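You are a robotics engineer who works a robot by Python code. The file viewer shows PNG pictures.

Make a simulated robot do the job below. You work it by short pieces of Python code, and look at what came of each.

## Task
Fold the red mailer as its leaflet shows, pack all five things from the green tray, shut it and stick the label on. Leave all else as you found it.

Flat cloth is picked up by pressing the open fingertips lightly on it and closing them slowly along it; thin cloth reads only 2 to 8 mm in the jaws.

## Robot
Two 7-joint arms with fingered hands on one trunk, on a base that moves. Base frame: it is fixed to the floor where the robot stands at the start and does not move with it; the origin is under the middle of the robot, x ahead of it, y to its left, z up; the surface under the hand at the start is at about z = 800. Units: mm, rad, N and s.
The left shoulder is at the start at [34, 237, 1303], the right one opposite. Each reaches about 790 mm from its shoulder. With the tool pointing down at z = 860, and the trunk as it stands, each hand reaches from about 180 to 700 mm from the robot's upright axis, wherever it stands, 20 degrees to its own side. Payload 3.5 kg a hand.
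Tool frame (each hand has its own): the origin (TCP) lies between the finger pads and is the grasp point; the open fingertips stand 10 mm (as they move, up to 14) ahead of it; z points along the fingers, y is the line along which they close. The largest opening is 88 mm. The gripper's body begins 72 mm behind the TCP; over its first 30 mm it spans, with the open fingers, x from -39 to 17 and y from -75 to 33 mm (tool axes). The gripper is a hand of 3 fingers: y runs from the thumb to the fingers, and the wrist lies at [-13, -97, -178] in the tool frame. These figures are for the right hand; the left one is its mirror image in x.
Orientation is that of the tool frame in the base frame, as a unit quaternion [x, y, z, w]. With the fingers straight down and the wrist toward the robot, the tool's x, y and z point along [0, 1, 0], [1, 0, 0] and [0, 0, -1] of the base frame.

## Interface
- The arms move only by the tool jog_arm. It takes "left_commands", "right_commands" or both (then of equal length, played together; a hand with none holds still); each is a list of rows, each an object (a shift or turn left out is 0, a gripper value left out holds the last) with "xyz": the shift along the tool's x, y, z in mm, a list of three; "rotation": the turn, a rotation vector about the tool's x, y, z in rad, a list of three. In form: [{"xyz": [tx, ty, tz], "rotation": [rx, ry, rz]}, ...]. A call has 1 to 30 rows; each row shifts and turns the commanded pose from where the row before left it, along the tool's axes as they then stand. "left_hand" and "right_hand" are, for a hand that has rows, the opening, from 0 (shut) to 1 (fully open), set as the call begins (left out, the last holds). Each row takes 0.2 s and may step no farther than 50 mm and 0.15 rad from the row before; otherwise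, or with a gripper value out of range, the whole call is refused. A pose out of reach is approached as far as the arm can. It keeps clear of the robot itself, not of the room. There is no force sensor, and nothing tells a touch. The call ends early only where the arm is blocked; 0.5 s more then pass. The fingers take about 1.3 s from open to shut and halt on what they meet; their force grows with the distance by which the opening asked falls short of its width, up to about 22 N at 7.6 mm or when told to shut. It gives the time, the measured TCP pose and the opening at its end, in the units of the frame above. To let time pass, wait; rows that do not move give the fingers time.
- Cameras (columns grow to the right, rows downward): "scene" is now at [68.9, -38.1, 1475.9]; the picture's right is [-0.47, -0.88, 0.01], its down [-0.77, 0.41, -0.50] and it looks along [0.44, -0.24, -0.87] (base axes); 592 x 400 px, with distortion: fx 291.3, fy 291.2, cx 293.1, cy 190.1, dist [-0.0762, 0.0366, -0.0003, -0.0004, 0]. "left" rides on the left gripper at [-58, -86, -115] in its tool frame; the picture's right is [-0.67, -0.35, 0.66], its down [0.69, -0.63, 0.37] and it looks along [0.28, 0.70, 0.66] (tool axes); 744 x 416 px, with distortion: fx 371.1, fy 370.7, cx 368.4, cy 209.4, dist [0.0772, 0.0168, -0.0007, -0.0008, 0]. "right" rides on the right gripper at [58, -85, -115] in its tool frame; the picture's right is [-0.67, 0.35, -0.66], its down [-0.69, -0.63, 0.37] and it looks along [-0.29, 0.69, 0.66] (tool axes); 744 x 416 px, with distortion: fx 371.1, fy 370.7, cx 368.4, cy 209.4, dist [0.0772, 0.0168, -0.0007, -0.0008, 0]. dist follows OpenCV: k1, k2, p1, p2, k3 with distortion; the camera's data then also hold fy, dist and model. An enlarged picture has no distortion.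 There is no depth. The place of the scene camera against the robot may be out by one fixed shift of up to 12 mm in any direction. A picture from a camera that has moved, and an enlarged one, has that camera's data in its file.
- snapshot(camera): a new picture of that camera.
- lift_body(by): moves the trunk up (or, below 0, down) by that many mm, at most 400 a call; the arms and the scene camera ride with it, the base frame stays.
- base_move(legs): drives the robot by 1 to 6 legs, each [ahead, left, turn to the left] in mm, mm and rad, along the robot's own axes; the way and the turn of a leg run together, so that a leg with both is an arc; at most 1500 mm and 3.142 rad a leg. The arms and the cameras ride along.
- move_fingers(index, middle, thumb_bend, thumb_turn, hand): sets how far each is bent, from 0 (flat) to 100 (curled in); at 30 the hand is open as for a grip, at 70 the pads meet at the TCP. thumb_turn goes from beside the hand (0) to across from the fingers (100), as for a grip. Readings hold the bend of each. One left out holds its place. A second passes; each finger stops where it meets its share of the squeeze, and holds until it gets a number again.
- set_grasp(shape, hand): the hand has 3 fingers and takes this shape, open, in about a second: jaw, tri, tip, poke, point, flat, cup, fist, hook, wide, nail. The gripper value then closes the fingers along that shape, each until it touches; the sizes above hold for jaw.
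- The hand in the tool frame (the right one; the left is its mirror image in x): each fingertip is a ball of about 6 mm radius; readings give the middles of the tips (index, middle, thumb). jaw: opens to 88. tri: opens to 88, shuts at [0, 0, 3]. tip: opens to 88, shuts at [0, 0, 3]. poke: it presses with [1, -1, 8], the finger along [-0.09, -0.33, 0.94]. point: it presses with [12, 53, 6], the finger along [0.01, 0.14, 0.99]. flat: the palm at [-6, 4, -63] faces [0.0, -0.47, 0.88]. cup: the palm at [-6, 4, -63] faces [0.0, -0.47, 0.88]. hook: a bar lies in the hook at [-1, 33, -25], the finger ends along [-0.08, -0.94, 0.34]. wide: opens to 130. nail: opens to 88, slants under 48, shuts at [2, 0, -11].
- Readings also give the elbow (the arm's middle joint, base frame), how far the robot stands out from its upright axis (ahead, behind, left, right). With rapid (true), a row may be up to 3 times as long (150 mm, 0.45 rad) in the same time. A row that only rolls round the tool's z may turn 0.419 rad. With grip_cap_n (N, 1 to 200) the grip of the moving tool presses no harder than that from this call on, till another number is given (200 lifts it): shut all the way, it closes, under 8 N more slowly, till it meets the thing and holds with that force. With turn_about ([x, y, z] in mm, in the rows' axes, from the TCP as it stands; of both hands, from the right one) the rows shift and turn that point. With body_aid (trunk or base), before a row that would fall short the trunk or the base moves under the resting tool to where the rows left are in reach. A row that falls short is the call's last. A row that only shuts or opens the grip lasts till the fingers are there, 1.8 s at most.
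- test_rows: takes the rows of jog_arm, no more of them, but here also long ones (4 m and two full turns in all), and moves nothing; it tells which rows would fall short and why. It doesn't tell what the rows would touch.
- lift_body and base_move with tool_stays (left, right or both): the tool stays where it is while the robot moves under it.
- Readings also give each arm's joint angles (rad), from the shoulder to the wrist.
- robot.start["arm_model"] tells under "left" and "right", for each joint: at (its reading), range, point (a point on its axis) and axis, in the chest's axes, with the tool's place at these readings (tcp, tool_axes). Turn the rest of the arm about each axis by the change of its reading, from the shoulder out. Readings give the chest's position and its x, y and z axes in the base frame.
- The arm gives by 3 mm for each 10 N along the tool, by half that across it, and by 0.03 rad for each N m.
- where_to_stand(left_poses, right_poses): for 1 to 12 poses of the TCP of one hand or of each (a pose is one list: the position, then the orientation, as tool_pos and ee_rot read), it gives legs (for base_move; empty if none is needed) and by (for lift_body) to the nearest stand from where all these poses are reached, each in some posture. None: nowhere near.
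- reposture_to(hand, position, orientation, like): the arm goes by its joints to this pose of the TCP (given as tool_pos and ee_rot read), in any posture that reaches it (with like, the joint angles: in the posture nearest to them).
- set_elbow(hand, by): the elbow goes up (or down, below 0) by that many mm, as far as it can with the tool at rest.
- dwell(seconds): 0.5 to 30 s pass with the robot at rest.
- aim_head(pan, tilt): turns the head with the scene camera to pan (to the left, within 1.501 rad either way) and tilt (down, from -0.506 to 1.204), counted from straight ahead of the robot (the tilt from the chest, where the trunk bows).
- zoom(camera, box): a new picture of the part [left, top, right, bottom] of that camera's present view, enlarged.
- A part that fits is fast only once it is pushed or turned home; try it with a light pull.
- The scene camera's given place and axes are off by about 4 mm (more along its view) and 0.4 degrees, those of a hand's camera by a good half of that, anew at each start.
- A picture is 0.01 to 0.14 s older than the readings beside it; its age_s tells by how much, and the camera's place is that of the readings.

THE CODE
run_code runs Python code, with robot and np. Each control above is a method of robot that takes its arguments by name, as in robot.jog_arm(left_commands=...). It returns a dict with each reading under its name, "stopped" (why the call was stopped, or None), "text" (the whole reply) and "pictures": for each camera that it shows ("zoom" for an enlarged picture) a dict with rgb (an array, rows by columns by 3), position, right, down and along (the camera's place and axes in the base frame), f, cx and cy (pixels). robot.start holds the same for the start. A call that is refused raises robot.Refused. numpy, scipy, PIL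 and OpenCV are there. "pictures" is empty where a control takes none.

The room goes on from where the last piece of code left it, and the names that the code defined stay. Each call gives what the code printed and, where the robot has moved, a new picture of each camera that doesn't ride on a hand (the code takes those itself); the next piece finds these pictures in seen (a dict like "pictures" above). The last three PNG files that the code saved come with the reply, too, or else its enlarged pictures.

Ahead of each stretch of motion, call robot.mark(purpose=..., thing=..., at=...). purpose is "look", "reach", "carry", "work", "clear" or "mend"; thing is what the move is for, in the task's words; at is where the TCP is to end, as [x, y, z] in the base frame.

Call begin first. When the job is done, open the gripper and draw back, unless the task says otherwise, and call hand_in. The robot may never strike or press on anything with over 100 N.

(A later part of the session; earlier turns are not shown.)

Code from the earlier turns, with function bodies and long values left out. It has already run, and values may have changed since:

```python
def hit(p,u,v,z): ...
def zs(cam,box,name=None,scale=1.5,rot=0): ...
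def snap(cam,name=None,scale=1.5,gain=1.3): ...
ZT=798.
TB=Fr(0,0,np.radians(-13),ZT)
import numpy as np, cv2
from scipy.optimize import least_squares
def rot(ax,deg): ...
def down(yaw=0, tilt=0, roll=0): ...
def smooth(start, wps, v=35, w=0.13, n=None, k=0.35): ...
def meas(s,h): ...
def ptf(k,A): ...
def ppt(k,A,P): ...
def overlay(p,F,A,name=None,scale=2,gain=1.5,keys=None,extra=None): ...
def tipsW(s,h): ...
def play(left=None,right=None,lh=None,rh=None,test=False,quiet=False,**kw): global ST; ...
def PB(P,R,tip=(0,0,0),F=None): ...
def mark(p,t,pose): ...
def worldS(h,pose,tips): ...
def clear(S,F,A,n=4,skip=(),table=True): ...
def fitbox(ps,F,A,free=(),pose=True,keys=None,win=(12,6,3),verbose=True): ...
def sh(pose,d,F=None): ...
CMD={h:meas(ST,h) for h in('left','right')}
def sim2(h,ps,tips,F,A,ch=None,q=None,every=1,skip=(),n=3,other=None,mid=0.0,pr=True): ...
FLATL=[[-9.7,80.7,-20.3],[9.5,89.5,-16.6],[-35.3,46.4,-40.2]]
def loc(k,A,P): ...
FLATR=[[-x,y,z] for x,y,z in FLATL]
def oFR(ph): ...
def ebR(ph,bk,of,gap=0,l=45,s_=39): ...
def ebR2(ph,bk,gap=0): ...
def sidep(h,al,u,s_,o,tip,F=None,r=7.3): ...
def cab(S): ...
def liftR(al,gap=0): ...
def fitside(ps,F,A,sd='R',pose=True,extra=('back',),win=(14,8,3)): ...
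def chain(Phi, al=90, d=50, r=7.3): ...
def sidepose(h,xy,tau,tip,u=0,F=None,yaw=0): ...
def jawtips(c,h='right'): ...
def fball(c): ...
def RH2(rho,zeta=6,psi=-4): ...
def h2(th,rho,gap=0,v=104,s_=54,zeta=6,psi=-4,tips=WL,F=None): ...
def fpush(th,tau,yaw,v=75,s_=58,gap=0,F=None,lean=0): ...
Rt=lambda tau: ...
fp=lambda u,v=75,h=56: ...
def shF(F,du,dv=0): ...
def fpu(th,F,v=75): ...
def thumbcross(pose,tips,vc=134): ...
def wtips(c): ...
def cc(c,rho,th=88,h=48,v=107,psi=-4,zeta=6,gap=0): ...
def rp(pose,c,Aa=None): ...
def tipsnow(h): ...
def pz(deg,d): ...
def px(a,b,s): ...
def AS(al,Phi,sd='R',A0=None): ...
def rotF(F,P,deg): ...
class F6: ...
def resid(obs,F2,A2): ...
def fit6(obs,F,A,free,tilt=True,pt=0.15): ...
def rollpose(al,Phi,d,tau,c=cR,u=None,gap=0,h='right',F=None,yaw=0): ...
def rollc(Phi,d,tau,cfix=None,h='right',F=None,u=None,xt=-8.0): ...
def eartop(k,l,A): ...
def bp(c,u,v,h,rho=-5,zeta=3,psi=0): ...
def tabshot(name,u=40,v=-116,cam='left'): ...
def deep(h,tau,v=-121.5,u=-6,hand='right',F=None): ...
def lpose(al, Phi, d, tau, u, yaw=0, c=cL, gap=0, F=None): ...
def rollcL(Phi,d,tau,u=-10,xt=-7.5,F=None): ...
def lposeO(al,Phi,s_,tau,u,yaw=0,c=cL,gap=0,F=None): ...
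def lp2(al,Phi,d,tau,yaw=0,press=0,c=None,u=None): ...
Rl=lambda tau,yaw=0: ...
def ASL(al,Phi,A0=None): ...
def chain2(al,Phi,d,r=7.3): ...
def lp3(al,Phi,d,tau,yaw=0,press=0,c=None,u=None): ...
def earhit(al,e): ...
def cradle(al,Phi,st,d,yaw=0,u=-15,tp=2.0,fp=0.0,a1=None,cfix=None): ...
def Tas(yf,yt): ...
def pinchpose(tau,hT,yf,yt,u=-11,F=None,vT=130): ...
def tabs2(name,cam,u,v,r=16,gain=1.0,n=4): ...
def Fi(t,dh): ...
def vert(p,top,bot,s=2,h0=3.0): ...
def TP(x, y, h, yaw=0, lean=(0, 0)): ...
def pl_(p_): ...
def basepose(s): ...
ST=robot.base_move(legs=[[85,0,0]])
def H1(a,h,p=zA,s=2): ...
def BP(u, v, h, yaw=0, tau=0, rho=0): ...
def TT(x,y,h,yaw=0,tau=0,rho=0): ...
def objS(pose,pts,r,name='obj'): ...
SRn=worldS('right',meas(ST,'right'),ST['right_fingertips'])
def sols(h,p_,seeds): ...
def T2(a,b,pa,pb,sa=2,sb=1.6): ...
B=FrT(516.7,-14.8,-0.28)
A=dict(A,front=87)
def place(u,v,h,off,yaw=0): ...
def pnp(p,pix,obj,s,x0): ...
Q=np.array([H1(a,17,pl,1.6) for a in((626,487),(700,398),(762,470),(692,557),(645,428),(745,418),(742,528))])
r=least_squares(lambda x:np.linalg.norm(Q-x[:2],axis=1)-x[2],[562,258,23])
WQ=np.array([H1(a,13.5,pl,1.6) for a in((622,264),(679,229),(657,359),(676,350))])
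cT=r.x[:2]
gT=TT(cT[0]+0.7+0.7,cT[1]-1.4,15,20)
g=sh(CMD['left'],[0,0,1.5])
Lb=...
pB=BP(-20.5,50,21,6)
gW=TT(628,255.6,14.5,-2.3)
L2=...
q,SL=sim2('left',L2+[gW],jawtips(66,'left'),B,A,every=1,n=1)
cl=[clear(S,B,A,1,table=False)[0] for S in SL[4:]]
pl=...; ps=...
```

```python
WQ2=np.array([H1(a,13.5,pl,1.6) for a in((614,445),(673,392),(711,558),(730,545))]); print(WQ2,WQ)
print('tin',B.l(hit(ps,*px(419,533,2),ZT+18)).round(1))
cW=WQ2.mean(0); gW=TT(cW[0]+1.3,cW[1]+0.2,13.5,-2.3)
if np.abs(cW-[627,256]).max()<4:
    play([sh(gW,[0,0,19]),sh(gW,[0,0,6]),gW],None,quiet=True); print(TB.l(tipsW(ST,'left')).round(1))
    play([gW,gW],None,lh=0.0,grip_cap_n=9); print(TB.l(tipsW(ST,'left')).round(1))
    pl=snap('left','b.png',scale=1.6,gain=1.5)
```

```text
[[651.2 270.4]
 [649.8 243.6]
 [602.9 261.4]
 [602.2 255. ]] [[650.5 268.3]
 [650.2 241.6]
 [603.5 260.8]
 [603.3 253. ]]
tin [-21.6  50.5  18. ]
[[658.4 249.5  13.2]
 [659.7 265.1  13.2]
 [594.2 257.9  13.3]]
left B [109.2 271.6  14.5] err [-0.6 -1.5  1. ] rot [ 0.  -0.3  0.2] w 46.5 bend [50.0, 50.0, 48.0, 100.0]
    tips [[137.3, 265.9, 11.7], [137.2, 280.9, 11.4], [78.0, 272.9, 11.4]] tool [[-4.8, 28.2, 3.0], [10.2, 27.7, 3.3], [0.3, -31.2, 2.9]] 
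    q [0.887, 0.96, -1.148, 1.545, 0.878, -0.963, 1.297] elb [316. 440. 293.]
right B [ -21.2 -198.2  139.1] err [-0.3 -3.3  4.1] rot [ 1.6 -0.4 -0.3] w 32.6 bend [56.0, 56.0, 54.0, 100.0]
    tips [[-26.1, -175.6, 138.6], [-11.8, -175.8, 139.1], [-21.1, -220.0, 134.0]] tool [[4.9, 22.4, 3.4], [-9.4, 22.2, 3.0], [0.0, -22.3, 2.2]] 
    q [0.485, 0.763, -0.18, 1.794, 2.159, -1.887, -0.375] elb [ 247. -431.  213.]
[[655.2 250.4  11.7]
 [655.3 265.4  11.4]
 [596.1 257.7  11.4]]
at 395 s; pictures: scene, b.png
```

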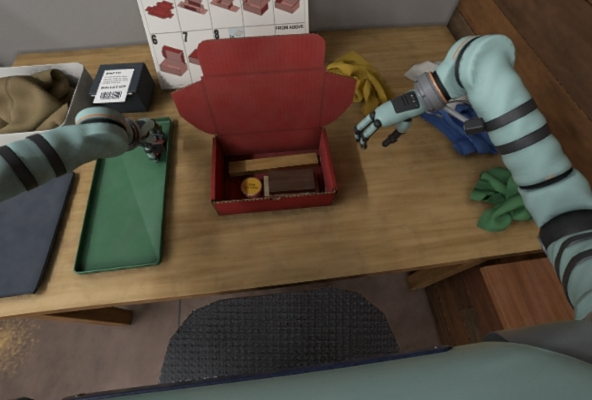

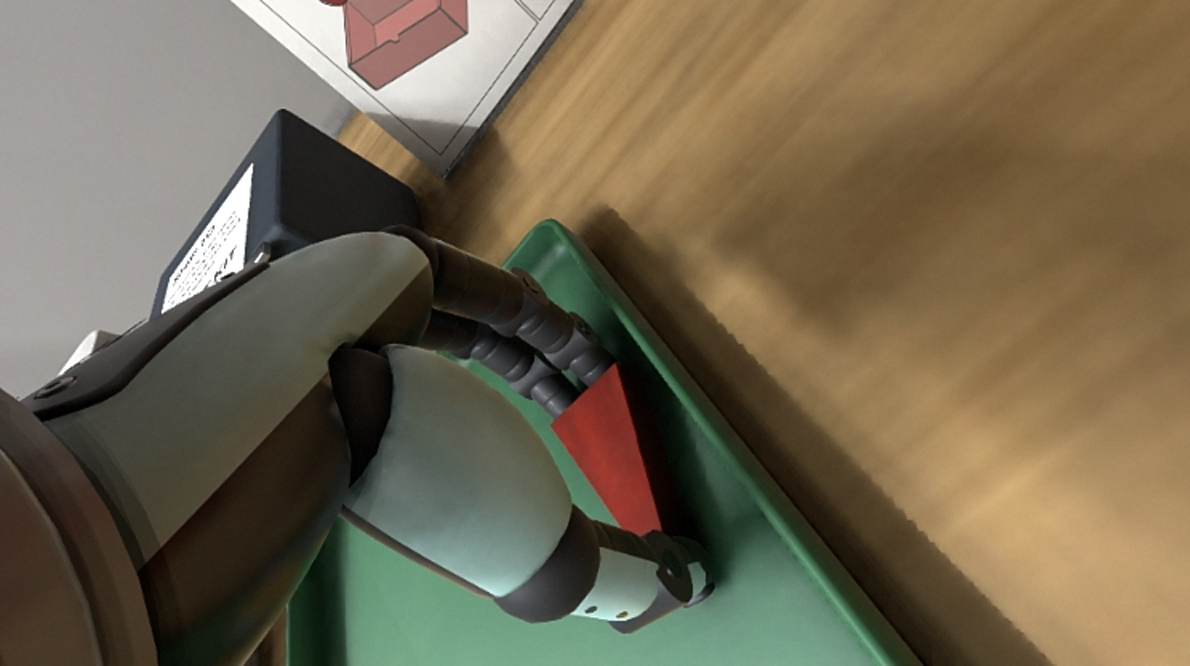

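```python
g=CMD['left']; pB=BP(-23,86.5,16,0)
Lb=[sh(g,[0,0,5]),sh(g,[0,0,18])]+smooth(sh(g,[0,0,18]),[TT(612,255,62,-2),TT(555,225,106,-1),TT(510,140,122,0),BP(-22,90,96,0),sh(pB,[0,-1,45]),sh(pB,[0,0,12])],v=38,w=0.14)+[sh(pB,[0,0,4]),pB]
q,SL=sim2('left',Lb,jawtips(60,'left'),B,A,every=1,n=2)
cl=[clear(objS(p_,[[0,-18,7],[8,18,7],[-8,18,7]],7),B,A,1,table=False)[0] for p_ in Lb]; print(cl)
```

```text
0 [ 0.9   0.96 -1.15  1.54  0.9  -0.96  1.28] e0/0 elb [319. 440. 295.] wr [532. 274. 196.] [('table:middleT', 4), ('table:indexT', 5)] 
1 [ 0.91  0.98 -1.15  1.57  0.92 -0.99  1.29] e0/0 elb [319. 444. 302.] wr [532. 274. 209.] [('table:middleT', 17), ('table:indexT', 18)] 
2 [ 0.92  1.03 -1.13  1.66  0.95 -1.05  1.33] e0/0 elb [314. 453. 313.] wr [521. 272. 229.] [('table:middleT', 37), ('table:indexT', 38)] 
3 [ 0.92  1.09 -1.12  1.83  0.98 -1.18  1.45] e0/0 elb [307. 465. 325.] wr [496. 260. 255.] [('table:middleT', 62), ('table:indexT', 63)] 
4 [ 0.92  1.12 -1.1   1.98  1.   -1.31  1.58] e0/0 elb [303. 471. 333.] wr [469. 244. 275.] [('wingL:index1', 50), ('wingL:index2', 54)] 
5 [ 0.94  1.09 -1.11  2.08  1.03 -1.46  1.72] e0/0 elb [310. 465. 331.] wr [446. 216. 288.] [('wingL:index2', 32), ('wingL:index1', 33)] 
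6 [ 0.97  1.02 -1.13  2.14  1.06 -1.61  1.86] e0/0 elb [324. 448. 322.] wr [428. 182. 294.] [('wingL:index2', 32), ('wingL:middle2', 36)] 
7 [ 1.    0.92 -1.16  2.17  1.08 -1.76  1.99] e0/0 elb [341. 425. 310.] wr [413. 148. 295.] [('topL:indexT', 33), ('outL:indexT', 33)] 
8 [ 1.01  0.8  -1.2   2.14  1.07 -1.85  2.08] e0/0 elb [355. 396. 293.] wr [404. 113. 284.] [('topL:middleT', 15), ('outL:middleT', 15)] 
9 [ 1.    0.7  -1.25  2.08  1.01 -1.87  2.12] e0/0 elb [359. 371. 273.] wr [398.  87. 260.] [('inL:middleT', 13), ('topL:middleT', 13)] 
10 [ 0.95  0.66 -1.3   2.    0.89 -1.78  2.09] e0/0 elb [351. 366. 255.] wr [397.  84. 223.] [('inL:middle2', 12), ('topL:middle2', 12)] 
11 [ 0.93  0.65 -1.32  1.96  0.83 -1.73  2.08] e0/0 elb [347. 365. 249.] wr [397.  85. 206.] [('inL:palm', 4), ('topL:palm', 4)] 
12 [ 0.92  0.65 -1.33  1.94  0.81 -1.7   2.07] e0/0 elb [345. 364. 246.] wr [397.  85. 198.] [('inL:palm', -4), ('topL:palm', -4)] 
13 [ 0.91  0.64 -1.34  1.93  0.8  -1.69  2.07] e0/0 elb [345. 363. 244.] wr [397.  85. 194.] [('inL:palm', -7), ('topL:palm', -7)] 
[('outL:obj', 142), ('wingL:obj', 134), ('wingL:obj', 118), ('wingL:obj', 92), ('wingL:obj', 70), ('wingL:obj', 54), ('wingL:obj', 53), ('outL:obj', 32), ('topL:obj', 16), ('topL:obj', 13), ('inL:obj', 15), ('base:obj', 12), ('base:obj', 4), ('base:obj', 0)]
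at 395 s; pictures: none, as the robot has not moved
```

```python
pB=BP(-23,86,17.5,0,0,9)
Lb=[sh(g,[0,0,5]),sh(g,[0,0,18])]+smooth(sh(g,[0,0,18]),[TT(612,255,62,-2),TT(555,225,108,-1,0,2),TT(510,140,126,0,0,5),BP(-22,84,98,0,0,8),sh(pB,[0,-3,45]),sh(pB,[0,-1,12])],v=38,w=0.14)+[sh(pB,[0,0,4]),pB]
q,SL=sim2('left',Lb,jawtips(64,'left'),B,A,pr=False)
cl=[clear(S,B,A,1,table=False,skip=('indexT','middleT','thumbT') if i>len(SL)-3 else ())[0] for i,S in enumerate(SL)]; print(cl)
if min(c[1] for c in cl)>=2:
    mark('carry','red wedge',pB); play(Lb,None)
    pl=snap('left','b.png',scale=1.6,gain=1.7)
```

```text
[('wingL:cam', 59), ('wingL:cam', 60), ('wingL:cam', 69), ('wingL:palm', 67), ('wingL:index1', 52), ('wingL:index1', 36), ('wingL:index2', 26), ('wingL:index2', 40), ('topL:indexT', 28), ('inL:middleT', 16), ('inL:middleT', 17), ('front:thumb2', 12), ('front:thumb1', 11), ('inL:palm', 7), ('topL:palm', 4)]
left B [-22.8  82.   20. ] err [ 0.2 -4.   2.5] rot [ 0.3 -0.4  0.1] w 41.9 bend [51.0, 51.0, 51.0, 100.0]
    tips [[2.8, 77.8, 16.9], [3.9, 92.1, 19.2], [-52.9, 82.1, 18.9]] tool [[-4.7, 25.5, 2.5], [9.7, 26.7, 2.6], [0.0, -30.1, 0.9]] 
    q [1.007, 0.571, -1.408, 1.895, 0.935, -1.913, 2.155] elb [364. 332. 255.]
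right B [ -21.5 -197.7  140.2] err [-0.6 -2.8  5.2] rot [ 1.6 -0.5 -0.3] w 32.6 bend [56.0, 56.0, 54.0, 100.0]
    tips [[-26.4, -175.0, 139.7], [-12.1, -175.3, 140.2], [-21.4, -219.5, 135.1]] tool [[4.9, 22.4, 3.4], [-9.4, 22.2, 3.0], [0.0, -22.3, 2.2]] 
    q [0.485, 0.763, -0.18, 1.794, 2.159, -1.887, -0.375] elb [ 247. -431.  213.]
at 399 s; pictures: scene, b.png
```

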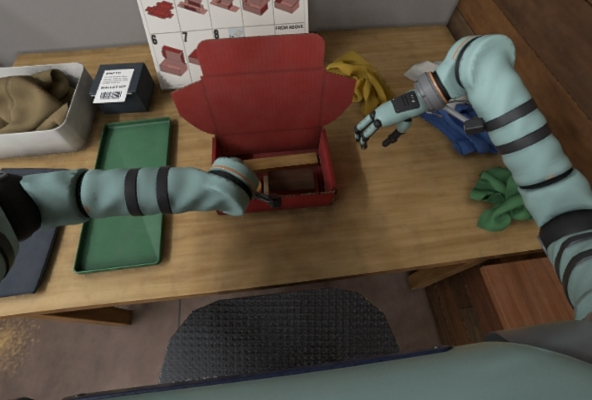

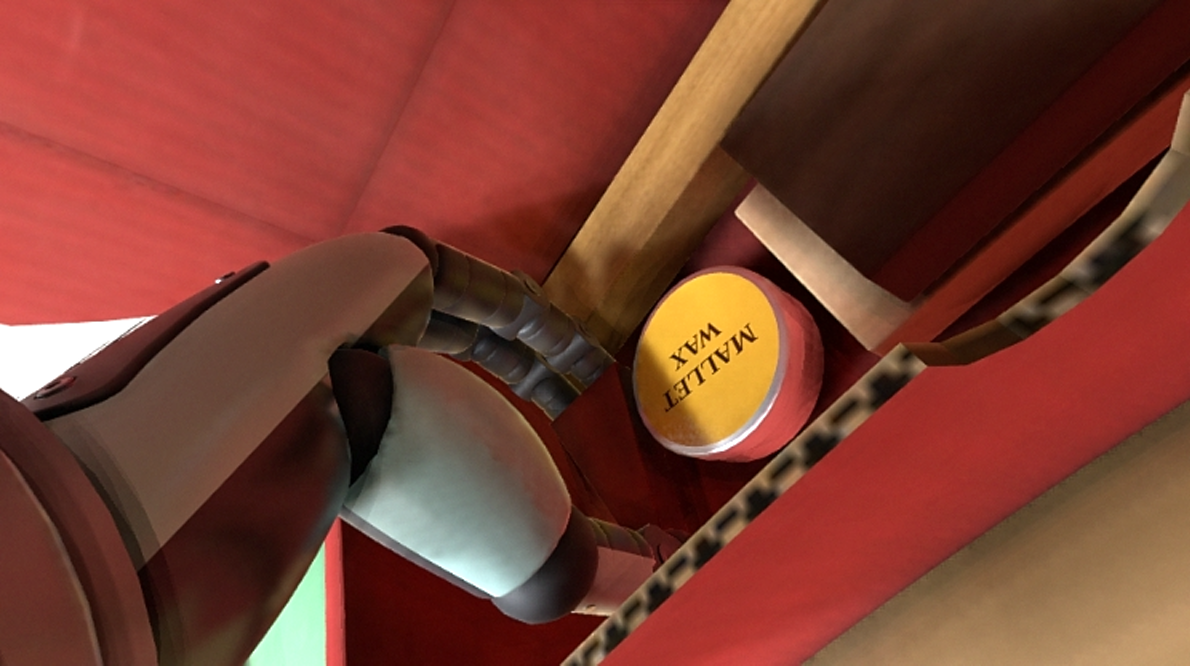

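```python
print(FLATL,FLATR)
pr_=snap('right'); ps=zs('scene',[170,0,490,270])
F3,A3=fitbox([ps,pr_],B,A,free=('back','lid','flap','wingL','wingR'),pose=False,keys=['lid','flap','wingL','wingR'])
A=dict(A,back=86.4,lid=-0.9,flap=0,wingL=0,wingR=0)
for Aa in (A,A3): print(ppt('lid',Aa,[[149.9,0,0],[300.5,0,0]]).round(1).tolist(),ppt('flap',Aa,[[367.8,0,0]]).round(1))
overlay(pr_,B,A,'a.png',scale=1.6,keys=['lid','flap','wingL','wingR','back','front','outR']);
```

```text
[[-9.7, 80.7, -20.3], [9.5, 89.5, -16.6], [-35.3, 46.4, -40.2]] [[9.7, 80.7, -20.3], [-9.5, 89.5, -16.6], [35.3, 46.4, -40.2]]
fit n 100 med 0.48 TB [516.7 -14.8] ang -0.28 {'back': np.float64(83.1), 'lid': np.float64(2.6), 'flap': np.float64(1.3), 'wingL': np.float64(2.4), 'wingR': np.float64(0.9)}
[[81.3, 0.0, 74.1], [93.1, 0.0, 224.2]] [[ 98.4   0.  291.3]]
[[85.5, 0.0, 73.7], [96.9, 0.0, 223.9]] [[100.3   0.  291.1]]
at 399 s; pictures: a.png
```

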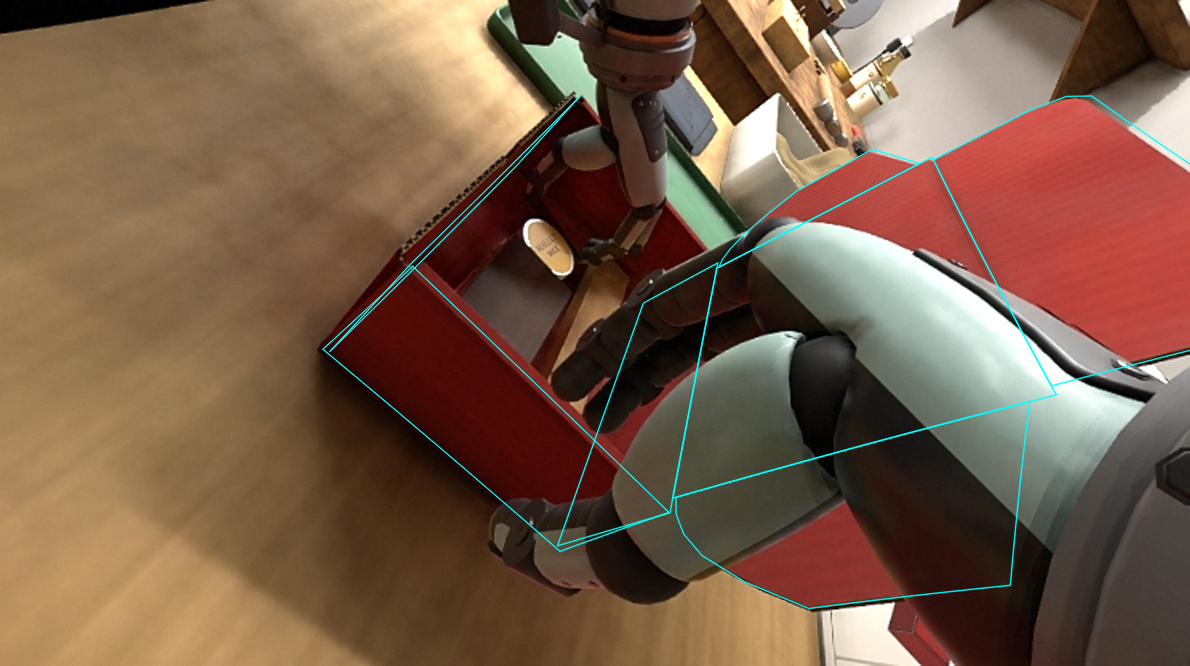

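```python
def Alid(thp,phi=0,wl=0,wr=None,A0=None):
    A0=A0 or A; return dict(A0,lid=thp-A0['back'],flap=phi,wingL=wl,wingR=wl if wr is None else wr)
def flappose(thp,phi,tau,r=50,v=22,dr=0):
    Aa=Alid(thp,phi); P=ppt('flap',Aa,[[300.5+r+dr,v,0]])[0]
    return PB(P,down(0)@rot([1,0,0],-tau),[0,0,3.2]),Aa
FS=[(89,1,17),(93,3,22),(93,12,27),(91.5,27,34),(89,44,42),(86.5,60,50),(84,76,58),(82,91,66),(80,104,73),(79,114,78),(78,120,80)]
g0,_=flappose(85,0,14)
pB=sh(CMD['left'],[0,0,1.5])
up=sh(g0,(-g0[1][:,2]@B.R)*0+[-1,0,36])
L2=[pB,pB,sh(pB,[0,-1,8]),sh(pB,[0,-4,32])]+smooth(sh(pB,[0,-4,32]),[BP(-20,72,100,0,2,6),BP(0,48,200,0,7,2),BP(30,30,290,0,11),BP(72,23,322,0,13),up],v=44,w=0.13)
q,SL=sim2('left',L2,jawtips(66,'left'),B,A,every=2,n=1,other=SRn)
print(B.l(up[0]),B.l(g0[0]))
FP=[flappose(*s) for s in FS]
q,_=sim2('left',[g0]+[f[0] for f in FP],jawtips(14,'left'),B,[A]+[f[1] for f in FP],every=1,n=3,other=SRn,q=q,skip=('indexT','middleT','thumbT'))
print([B.l(f[0][0]).round(0).tolist() for f in FP])
```

```text
0 [ 1.01  0.57 -1.41  1.88  0.93 -1.89  2.14] e0/0 elb [364. 336. 255.] wr [397.  57. 197.] [('base:indexT', 3)] ('cam', 'index2', 166)
2 [ 1.01  0.58 -1.4   1.9   0.96 -1.91  2.15] e0/0 elb [365. 336. 258.] wr [397.  56. 205.] [('base:indexT', 11)] ('cam', 'index2', 163)
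4 [ 1.07  0.6  -1.32  2.    1.08 -2.03  2.2 ] e0/0 elb [374. 338. 275.] wr [396.  52. 251.] [('front:thumb2', 17)] ('cam', 'index2', 158)
6 [ 1.18  0.62 -1.22  2.09  1.25 -2.15  2.28] e0/0 elb [392. 333. 311.] wr [397.  46. 323.] [('lid:index2', 53)] ('cam', 'index1', 165)
8 [ 1.38  0.64 -1.18  2.09  1.4  -2.15  2.32] e0/0 elb [412. 323. 372.] wr [405.  36. 392.] [('flap:middle2', 41)] ('cam', 'index1', 187)
10 [ 1.51  0.64 -1.09  1.97  1.47 -2.12  2.22] e0/0 elb [419. 309. 411.] wr [431.  26. 456.] [('flap:middleT', 15)] ('thumbT', 'middle1', 208)
12 [ 1.5   0.59 -1.04  1.78  1.32 -1.99  2.  ] e0/0 elb [422. 296. 405.] wr [477.  20. 462.] [('flap:thumbT', 26)] ('cam', 'flange', 216)
[ 96.987  22.    313.016] [ 97.987  22.    277.016]
0 [ 1.44  0.57 -1.08  1.78  1.22 -1.93  2.  ] e0/0 elb [419. 298. 383.] wr [478.  20. 426.] [('flap:index2', 1), ('flap:middle2', 2), ('flap:thumb2', 2)] ('cam', 'middle1', 187)
1 [ 1.43  0.58 -1.1   1.87  1.19 -2.    2.09] e0/0 elb [418. 302. 380.] wr [455.  20. 419.] [('flap:index2', 0), ('flap:middle2', 1), ('flap:thumb2', 4)] ('cam', 'middle1', 185)
2 [ 1.41  0.59 -1.14  1.97  1.13 -2.07  2.2 ] e0/0 elb [417. 306. 374.] wr [427.  20. 406.] [('flap:index2', 0), ('flap:middle2', 1), ('flap:thumb2', 4)] ('cam', 'index1', 179)
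3 [ 1.39  0.59 -1.18  2.04  1.04 -2.13  2.27] e0/0 elb [415. 307. 367.] wr [409.  20. 390.] [('flap:index2', 1), ('flap:middle2', 2), ('flap:thumb2', 3)] ('cam', 'index1', 173)
4 [ 1.48  0.61 -1.37  2.09  0.97 -2.15  2.46] e0/0 elb [419. 305. 392.] wr [389.  21. 364.] [('flap:index2', 2), ('flap:thumb2', 2), ('flap:middle2', 3)] ('cam', 'index1', 162)
5 [ 1.82  0.56 -1.81  2.11  1.02 -2.15  2.91] e0/0 elb [421. 263. 478.] wr [374.  21. 331.] [('flap:thumb2', 1), ('flap:index2', 2), ('flap:middle2', 3)] ('cam', 'index1', 150)
6 [ 1.82  0.54 -1.91  2.07  0.89 -2.15  2.97] e13/3 elb [423. 257. 474.] wr [380.  29. 304.] [('flap:thumb2', 1), ('flap:index2', 3), ('flap:middle2', 4)] ('cam', 'index1', 138)
7 [ 1.73  0.53 -1.95  2.01  0.68 -2.15  2.97] e28/6 elb [426. 265. 446.] wr [392.  40. 270.] [('flap:thumb2', 0), ('flap:index2', 4), ('flap:middle2', 5)] ('cam', 'index1', 128)
8 [ 1.08  0.48 -1.47  1.94 -0.06 -2.13  2.38] e0/0 elb [378. 304. 261.] wr [365.  21. 214.] [('flap:thumb2', -1), ('flap:index2', 4), ('flap:middle2', 5)] ('cam', 'index2', 117)
9 [ 1.06  0.45 -1.53  1.83 -0.19 -2.14  2.48] e0/0 elb [375. 298. 254.] wr [373.  21. 179.] [('flap:thumb2', -2), ('flap:index2', 4), ('flap:middle2', 5)] ('cam', 'index2', 110)
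10 [ 1.05  0.43 -1.57  1.73 -0.28 -2.15  2.55] e0/0 elb [372. 292. 248.] wr [381.  21. 154.] [('flap:thumb2', -3), ('flap:index2', 4), ('flap:middle2', 5)] ('cam', 'index2', 108)
11 [ 1.05  0.41 -1.58  1.68 -0.31 -2.15  2.58] e0/0 elb [371. 288. 245.] wr [387.  21. 142.] [('flap:thumb2', -4), ('flap:index2', 5), ('flap:middle2', 5)] ('cam', 'index2', 108)
[[83.0, 22.0, 278.0], [67.0, 22.0, 277.0], [59.0, 22.0, 276.0], [52.0, 22.0, 271.0], [48.0, 22.0, 264.0], [46.0, 22.0, 254.0], [47.0, 22.0, 243.0], [50.0, 22.0, 231.0], [54.0, 22.0, 220.0], [58.0, 22.0, 211.0], [62.0, 22.0, 206.0]]
at 399 s; pictures: none, as the robot has not moved
```

```python
def flappose(thp,phi,tau,r=50,v=55,dr=0,rho=-28):
    Aa=Alid(thp,phi); P=ppt('flap',Aa,[[300.5+r+dr,v,0]])[0]
    return PB(P,down(0)@rot([1,0,0],-tau)@rot([0,1,0],rho),[0,0,3.2]),Aa
g0,_=flappose(85,0,14)
up=sh(g0,[-1,4,38])
L2=[pB,pB,sh(pB,[0,-1,8]),sh(pB,[0,-4,32])]+smooth(sh(pB,[0,-4,32]),[BP(-20,74,100,0,2,3),BP(0,66,200,0,7,-10),BP(30,62,292,0,11,-21),BP(72,60,326,0,13,-27),up],v=44,w=0.13)
q,SL=sim2('left',L2,jawtips(66,'left'),B,A,every=2,n=1,other=SRn)
FP=[flappose(*s) for s in FS]
q,_=sim2('left',[g0]+[f[0] for f in FP],jawtips(14,'left'),B,[A]+[f[1] for f in FP],every=1,n=3,other=SRn,q=q,skip=('indexT','middleT','thumbT'))
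play(L2+[g0]+[f[0] for f in FP],None,test=True); print(len(L2))
```

```text
0 [ 1.01  0.57 -1.41  1.88  0.93 -1.89  2.14] e0/0 elb [364. 336. 255.] wr [397.  57. 197.] [('base:indexT', 3)] ('cam', 'index2', 166)
2 [ 1.01  0.58 -1.4   1.9   0.96 -1.91  2.15] e0/0 elb [365. 336. 258.] wr [397.  56. 205.] [('base:indexT', 11)] ('cam', 'index2', 163)
4 [ 1.06  0.62 -1.32  2.01  1.06 -1.99  2.19] e0/0 elb [372. 343. 276.] wr [396.  58. 251.] [('front:thumb2', 17)] ('cam', 'index2', 161)
6 [ 1.12  0.72 -1.17  2.16  1.12 -1.94  2.2 ] e0/0 elb [376. 367. 308.] wr [397.  81. 322.] [('lid:middle2', 53)] ('cam', 'index1', 193)
8 [ 1.17  0.82 -1.01  2.21  1.18 -1.8   2.14] e0/0 elb [376. 387. 340.] wr [407. 106. 386.] [('flap:middle2', 40)] ('thumbT', 'middle2', 219)
10 [ 1.21  0.87 -0.86  2.14  1.21 -1.61  2.  ] e0/0 elb [375. 398. 362.] wr [436. 129. 440.] [('flap:middleT', 14)] ('thumbT', 'middle1', 238)
12 [ 1.18  0.84 -0.8   1.96  1.13 -1.39  1.8 ] e0/0 elb [376. 392. 351.] wr [484. 141. 438.] [('flap:thumbT', 26)] ('thumbT', 'middle1', 250)
0 [ 1.11  0.8  -0.83  1.95  1.01 -1.34  1.79] e0/0 elb [371. 390. 327.] wr [485. 137. 400.] [('flap:index2', 1), ('flap:thumb2', 2), ('flap:middle2', 4)] ('thumbT', 'middle1', 246)
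1 [ 1.07  0.82 -0.83  2.04  0.94 -1.36  1.84] e0/0 elb [364. 396. 319.] wr [464. 137. 393.] [('flap:index2', -1), ('flap:middle2', 2), ('flap:thumb2', 4)] ('thumbT', 'middle1', 241)
2 [ 1.02  0.82 -0.84  2.14  0.8  -1.38  1.89] e0/0 elb [355. 402. 307.] wr [438. 137. 381.] [('flap:index2', -1), ('flap:middle2', 2), ('flap:thumb2', 4)] ('thumbT', 'middle1', 235)
3 [ 0.96  0.82 -0.85  2.19  0.66 -1.37  1.91] e0/0 elb [347. 405. 294.] wr [422. 137. 366.] [('flap:index2', 0), ('flap:middle2', 3), ('flap:thumb2', 3)] ('thumbT', 'middle1', 233)
4 [ 0.89  0.81 -0.87  2.24  0.44 -1.33  1.91] e0/0 elb [334. 407. 275.] wr [405. 137. 342.] [('flap:index2', 1), ('flap:thumb2', 2), ('flap:middle2', 3)] ('thumbT', 'middle1', 230)
5 [ 0.8   0.79 -0.91  2.24  0.16 -1.25  1.92] e0/0 elb [318. 409. 254.] wr [392. 137. 311.] [('flap:thumb2', 1), ('flap:index2', 3), ('flap:middle2', 3)] ('thumbT', 'middle1', 226)
6 [ 0.73  0.77 -0.94  2.21 -0.14 -1.15  1.95] e0/0 elb [302. 409. 234.] wr [386. 137. 277.] [('flap:thumb2', 1), ('flap:index2', 3), ('flap:middle2', 3)] ('thumbT', 'middle1', 224)
7 [ 0.66  0.74 -0.97  2.14 -0.46 -1.04  2.03] e0/0 elb [287. 406. 217.] wr [386. 137. 240.] [('flap:thumb2', 0), ('flap:middle2', 3), ('flap:index2', 4)] ('indexT', 'middle1', 221)
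8 [ 0.6   0.7  -0.99  2.05 -0.8  -0.97  2.17] e0/0 elb [273. 400. 201.] wr [390. 137. 203.] [('flap:thumb2', -1), ('flap:middle2', 3), ('flap:index2', 5)] ('cam', 'index2', 213)
9 [ 0.57  0.67 -1.    1.93 -1.09 -0.94  2.34] e0/0 elb [267. 391. 190.] wr [400. 137. 171.] [('flap:thumb2', -2), ('flap:middle2', 3), ('flap:index2', 5)] ('cam', 'index2', 208)
10 [ 0.57  0.64 -1.02  1.84 -1.28 -0.98  2.49] e0/0 elb [267. 384. 185.] wr [408. 137. 148.] [('flap:thumb2', -3), ('flap:middle2', 3), ('flap:index2', 5)] ('cam', 'index2', 206)
11 [ 0.57  0.63 -1.03  1.78 -1.35 -1.    2.57] e0/0 elb [269. 381. 184.] wr [414. 137. 137.] [('flap:thumb2', -4), ('flap:middle2', 3), ('flap:index2', 5)] ('cam', 'index2', 205)
every row is in reach
left fingertips at the last pose, as now bent (base frame): [[576.0, -98.0, 1031.0], [586.0, -86.0, 1031.0], [570.0, -91.0, 977.0]]
13
at 399 s; pictures: scene
```

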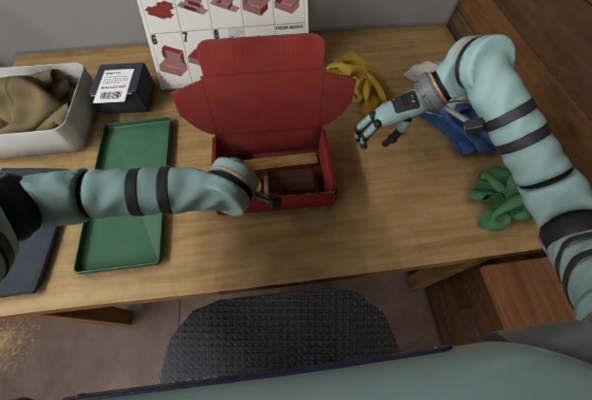

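```python
mark('reach','tuck flap of the mailer',g0)
play(L2,None,lh=(66-13)/131,grip_cap_n=200)
ps=zs('scene',[170,0,490,270],'a.png',scale=2); pl=snap('left','b.png',scale=1.6,gain=1.5); pr_=snap('right','c.png',scale=1.4,gain=1.5)
F3,A3=fitbox([ps,pr_,pl],B,A,free=('lid','flap','wingL','wingR'),pose=False,keys=['lid','flap','wingL','wingR'])
print(ppt('flap',A3,[[367.8,55,0]]).round(1),[(k,c) for k,c in clear(worldS('left',FP[-1][0],jawtips(14,'left')),B,dict(FP[-1][1],flap=0,lid=-40),4)])
```

```text
left B [ 96.8  59.7 317.5] err [-0.3 -0.8  2.8] rot [0.1 0.4 0.1] w 53.4 bend [46.0, 46.0, 46.0, 99.0]
    tips [[128.2, 54.3, 325.0], [129.9, 66.4, 319.0], [65.2, 58.4, 307.6]] tool [[-4.7, 32.3, 2.6], [8.9, 32.6, 2.5], [-0.1, -33.0, 2.5]] 
    q [1.185, 0.838, -0.791, 1.977, 1.143, -1.419, 1.813] elb [377. 394. 353.]
right B [ -20.2 -199.2  139.7] err [ 0.7 -4.3  4.7] rot [ 1.6 -0.4 -0.3] w 32.6 bend [56.0, 56.0, 54.0, 100.0]
    tips [[-25.1, -176.6, 139.2], [-10.8, -176.8, 139.7], [-20.2, -221.0, 134.6]] tool [[4.9, 22.4, 3.4], [-9.4, 22.2, 3.0], [0.0, -22.3, 2.2]] 
    q [0.485, 0.763, -0.178, 1.798, 2.159, -1.887, -0.374] elb [ 251. -432.  214.]
fit n 142 med 0.97 TB [516.7 -14.8] ang -0.28 {'lid': np.float64(-1.7), 'flap': np.float64(2.1), 'wingL': np.float64(-1.0), 'wingR': np.float64(-2.7)}
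[[ 98.9  55.  291.2]] [('outL:wrist', 19), ('front:wrist', 21), ('topL:wrist', 21), ('earFL:wrist', 23)]
at 402 s; pictures: scene, a.png, b.png, c.png
```

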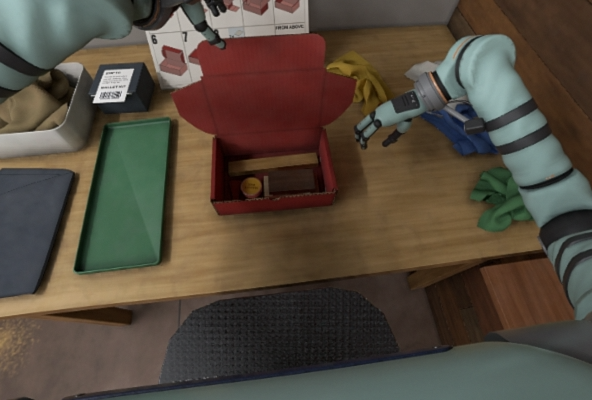

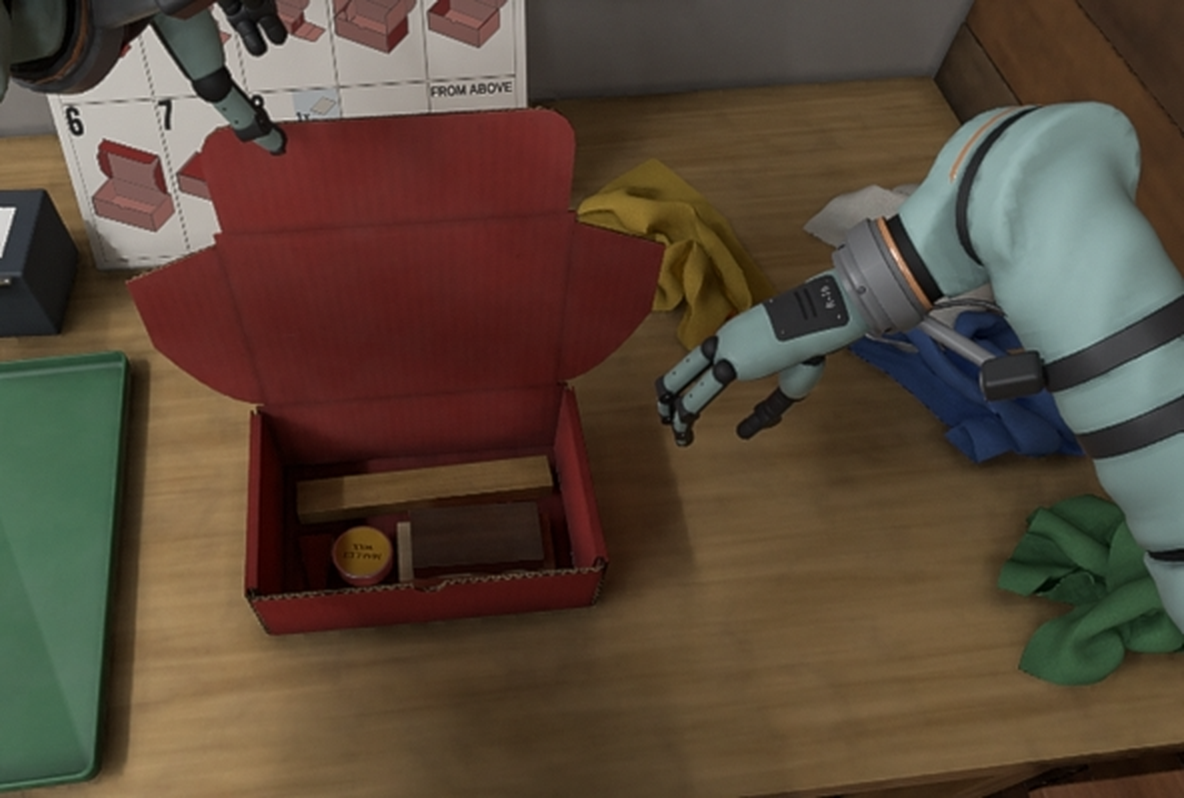

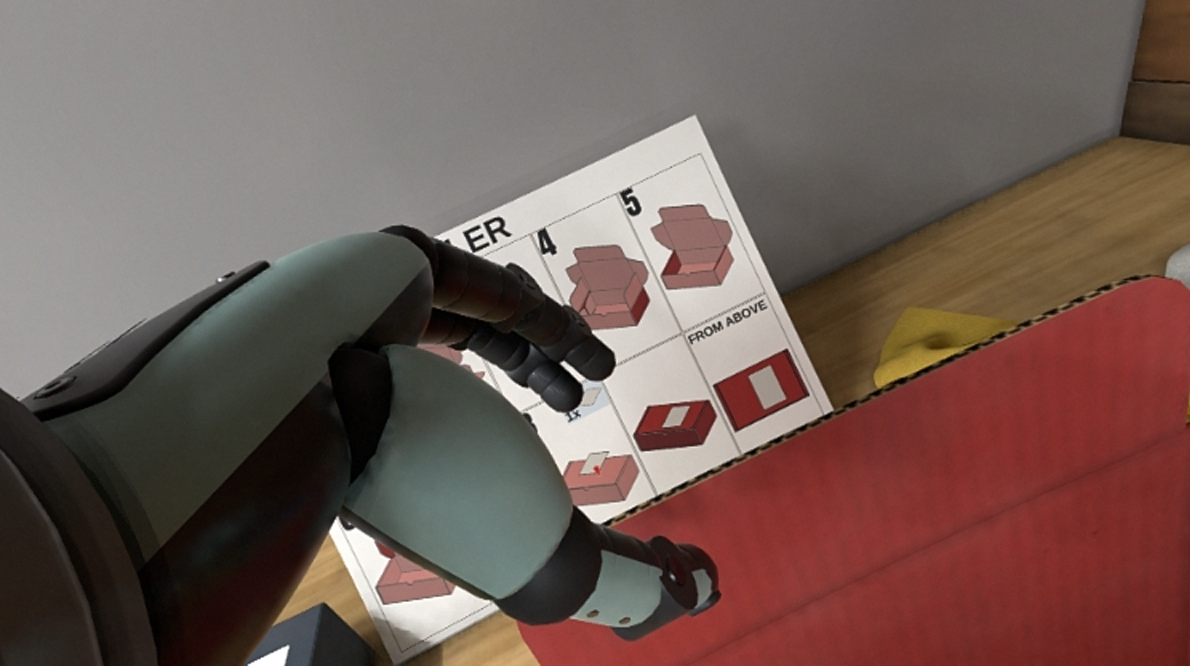

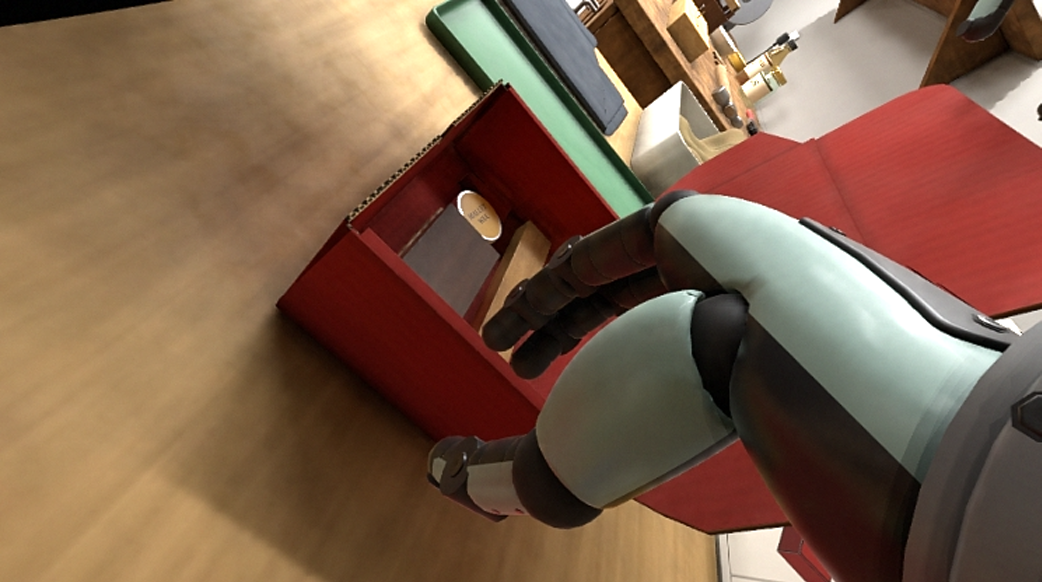

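```python
play([sh(g0,[0,2,20]),sh(g0,[0,0,5]),sh(g0,[0,0,-1.5])],None,lh=(36-13)/131,quiet=True)
play([CMD['left']],None,lh=0.0)
m=meas(ST,'left'); eb=(m[0]-CMD['left'][0])@B.R
Pm=B.l(m[0]+m[1]@np.array([0,0,3.2])); Rf,tf=ptf('flap',Alid(85,0)); loc=(Pm-tf)@Rf; rF=loc[0]-300.5; print('pinch on flap',loc.round(1),'r',rF,'bias',eb)
if ST['left_width']<8 and 44<rF<56:
    FP=[flappose(*s,r=rF,dr=-d_) for s,d_ in zip(FS,(0,0.5,2.5,2.5,1.5,1,0.5,0,0,0,0))]; FP=[(sh(f[0],[0,0,-1.5]),f[1]) for f in FP]
    mark('work','tuck flap of the mailer',FP[-1][0])
    play([f[0] for f in FP[:5]],None)
    ps=zs('scene',[170,0,490,270],'a.png',scale=2); pr_=snap('right'); overlay(pr_,B,FP[4][1],'c.png',scale=1.5,keys=['lid','flap','wingL','wingR'])
```

```text
left B [ 96.6  55.6 276.5] err [-1.5 -0.9  1.3] rot [0.1 0.3 0.4] w 0.0 bend [70.0, 71.0, 68.0, 100.0]
    tips [[99.7, 49.9, 277.3], [100.4, 62.5, 271.2], [90.3, 54.1, 273.3]] tool [[-5.1, 3.2, 2.6], [8.9, 2.5, 2.2], [-0.6, -6.9, 2.1]] 
    q [1.103, 0.803, -0.822, 1.974, 1.021, -1.365, 1.808] elb [372. 390. 325.]
right B [ -20.2 -199.3  139.6] err [ 0.7 -4.4  4.6] rot [ 1.6 -0.4 -0.3] w 32.6 bend [56.0, 56.0, 54.0, 100.0]
    tips [[-25.1, -176.7, 139.1], [-10.8, -176.9, 139.6], [-20.1, -221.1, 134.5]] tool [[4.9, 22.4, 3.4], [-9.4, 22.2, 3.0], [0.0, -22.3, 2.2]] 
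    q [0.485, 0.763, -0.178, 1.796, 2.159, -1.887, -0.374] elb [ 251. -432.  214.]
pinch on flap [350.2  54.1   1.5] r 49.71167713312684 bias [-1.501 -0.877  1.348]
left B [ 46.4  56.2 269.4] err [-2.7 -0.3  8.9] rot [-0.2 -0.2  0.1] w 0.0 bend [70.0, 71.0, 69.0, 100.0]
    tips [[50.7, 49.0, 272.6], [53.7, 63.3, 265.8], [42.8, 54.9, 265.7]] tool [[-6.1, 5.3, 3.9], [9.8, 3.0, 3.3], [-1.0, -5.2, 0.9]] 
    q [0.805, 0.792, -0.89, 2.264, 0.18, -1.269, 1.915] elb [317. 408. 257.]
right B [ -22.8 -197.7  140.3] err [-2.  -2.8  5.3] rot [ 1.6 -0.5 -0.3] w 32.6 bend [56.0, 56.0, 54.0, 100.0]
    tips [[-27.7, -175.0, 139.8], [-13.4, -175.3, 140.3], [-22.8, -219.5, 135.2]] tool [[4.9, 22.4, 3.4], [-9.4, 22.2, 3.0], [0.0, -22.3, 2.2]] 
    q [0.489, 0.763, -0.18, 1.791, 2.161, -1.887, -0.375] elb [ 249. -430.  211.]
at 407 s; pictures: scene, a.png, c.png
```

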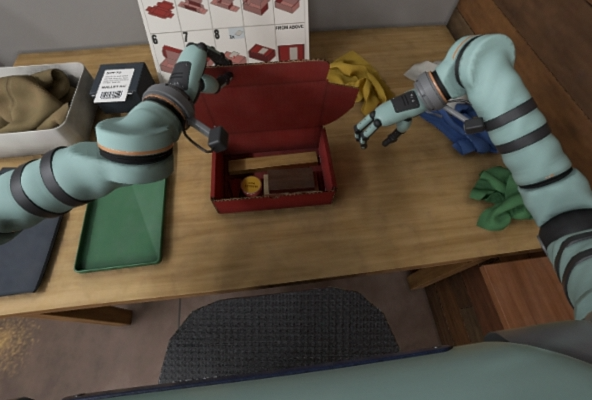

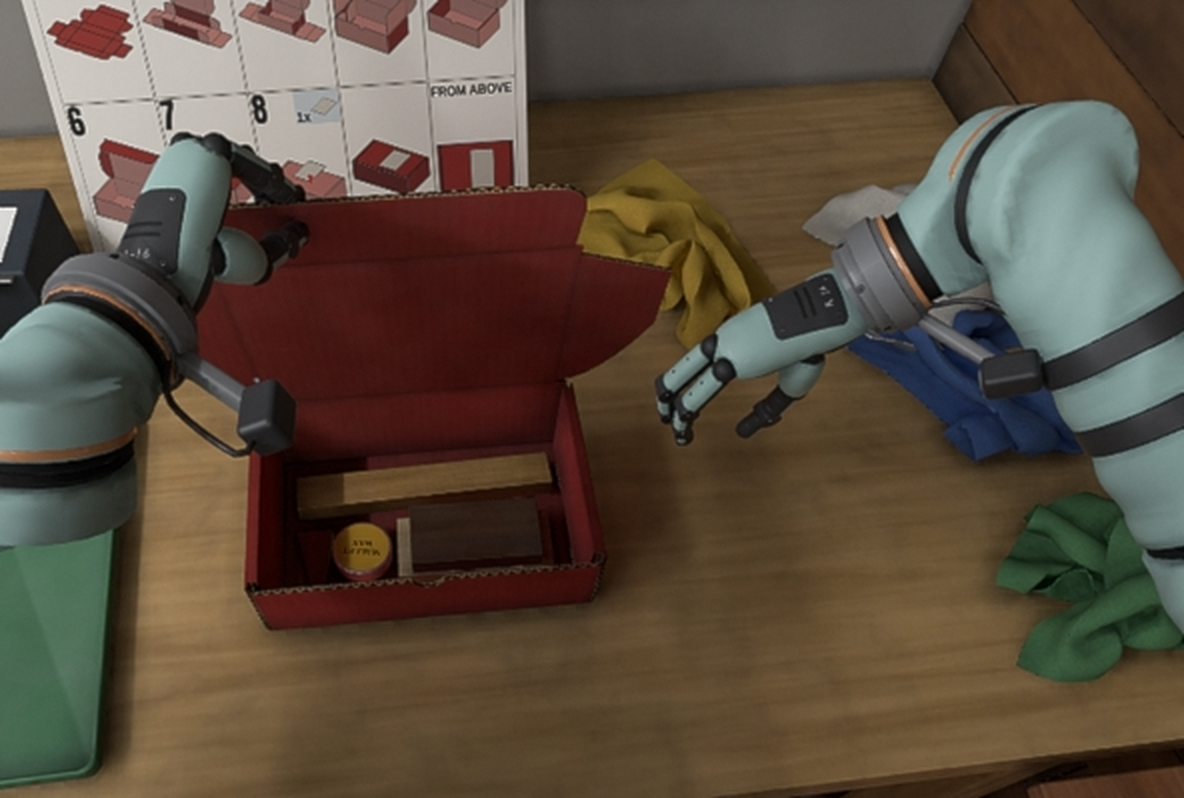

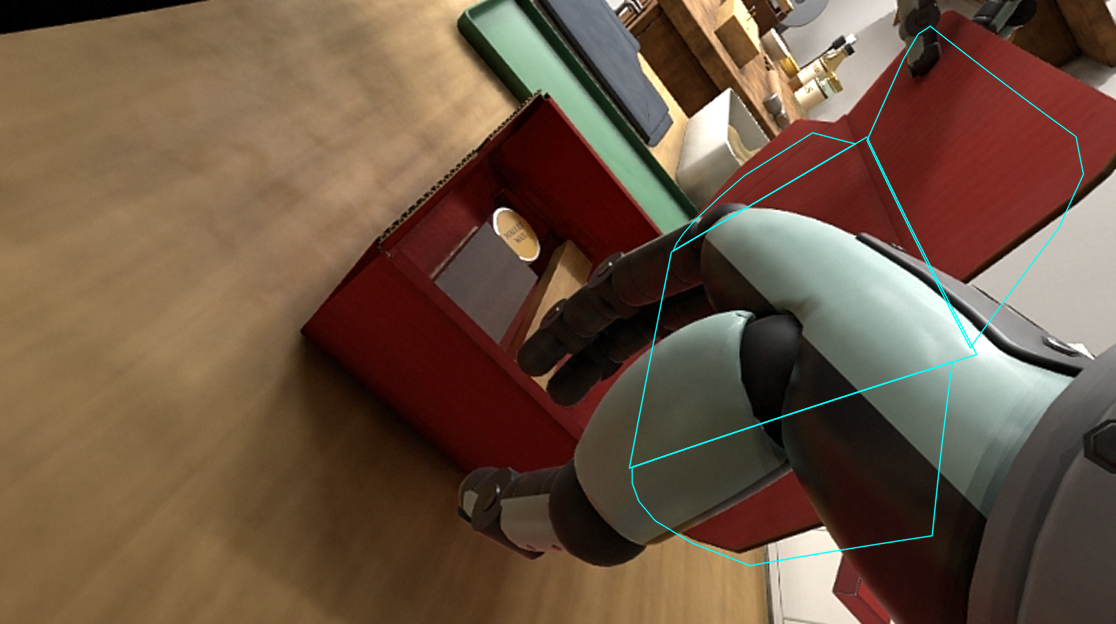

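```python
F3,A3=fitbox([ps,pr_],B,Alid(95,18),free=('lid','flap'),pose=False,keys=['lid','flap','wingL','wingR'],win=(16,8,3))
print('thp',A3['back']+A3['lid'])
m=meas(ST,'left'); Pm=B.l(m[0]+m[1]@np.array([0,0,3.2])); Rf,tf=ptf('flap',A3); print(((Pm-tf)@Rf).round(1))
pl=snap('left'); overlay(pl,B,A3,'b.png',scale=1.6,keys=['lid','flap','wingL','wingR']); overlay(ps,B,A3,'a.png',scale=2,keys=['base','front','lid','flap','wingL','wingR']);
```

```text
fit n 106 med 0.83 TB [516.7 -14.8] ang -0.28 {'lid': np.float64(9.7), 'flap': np.float64(16.9)}
thp 96.13379010537602
[347.1  54.7  -1.5]
at 407 s; pictures: b.png, a.png
```

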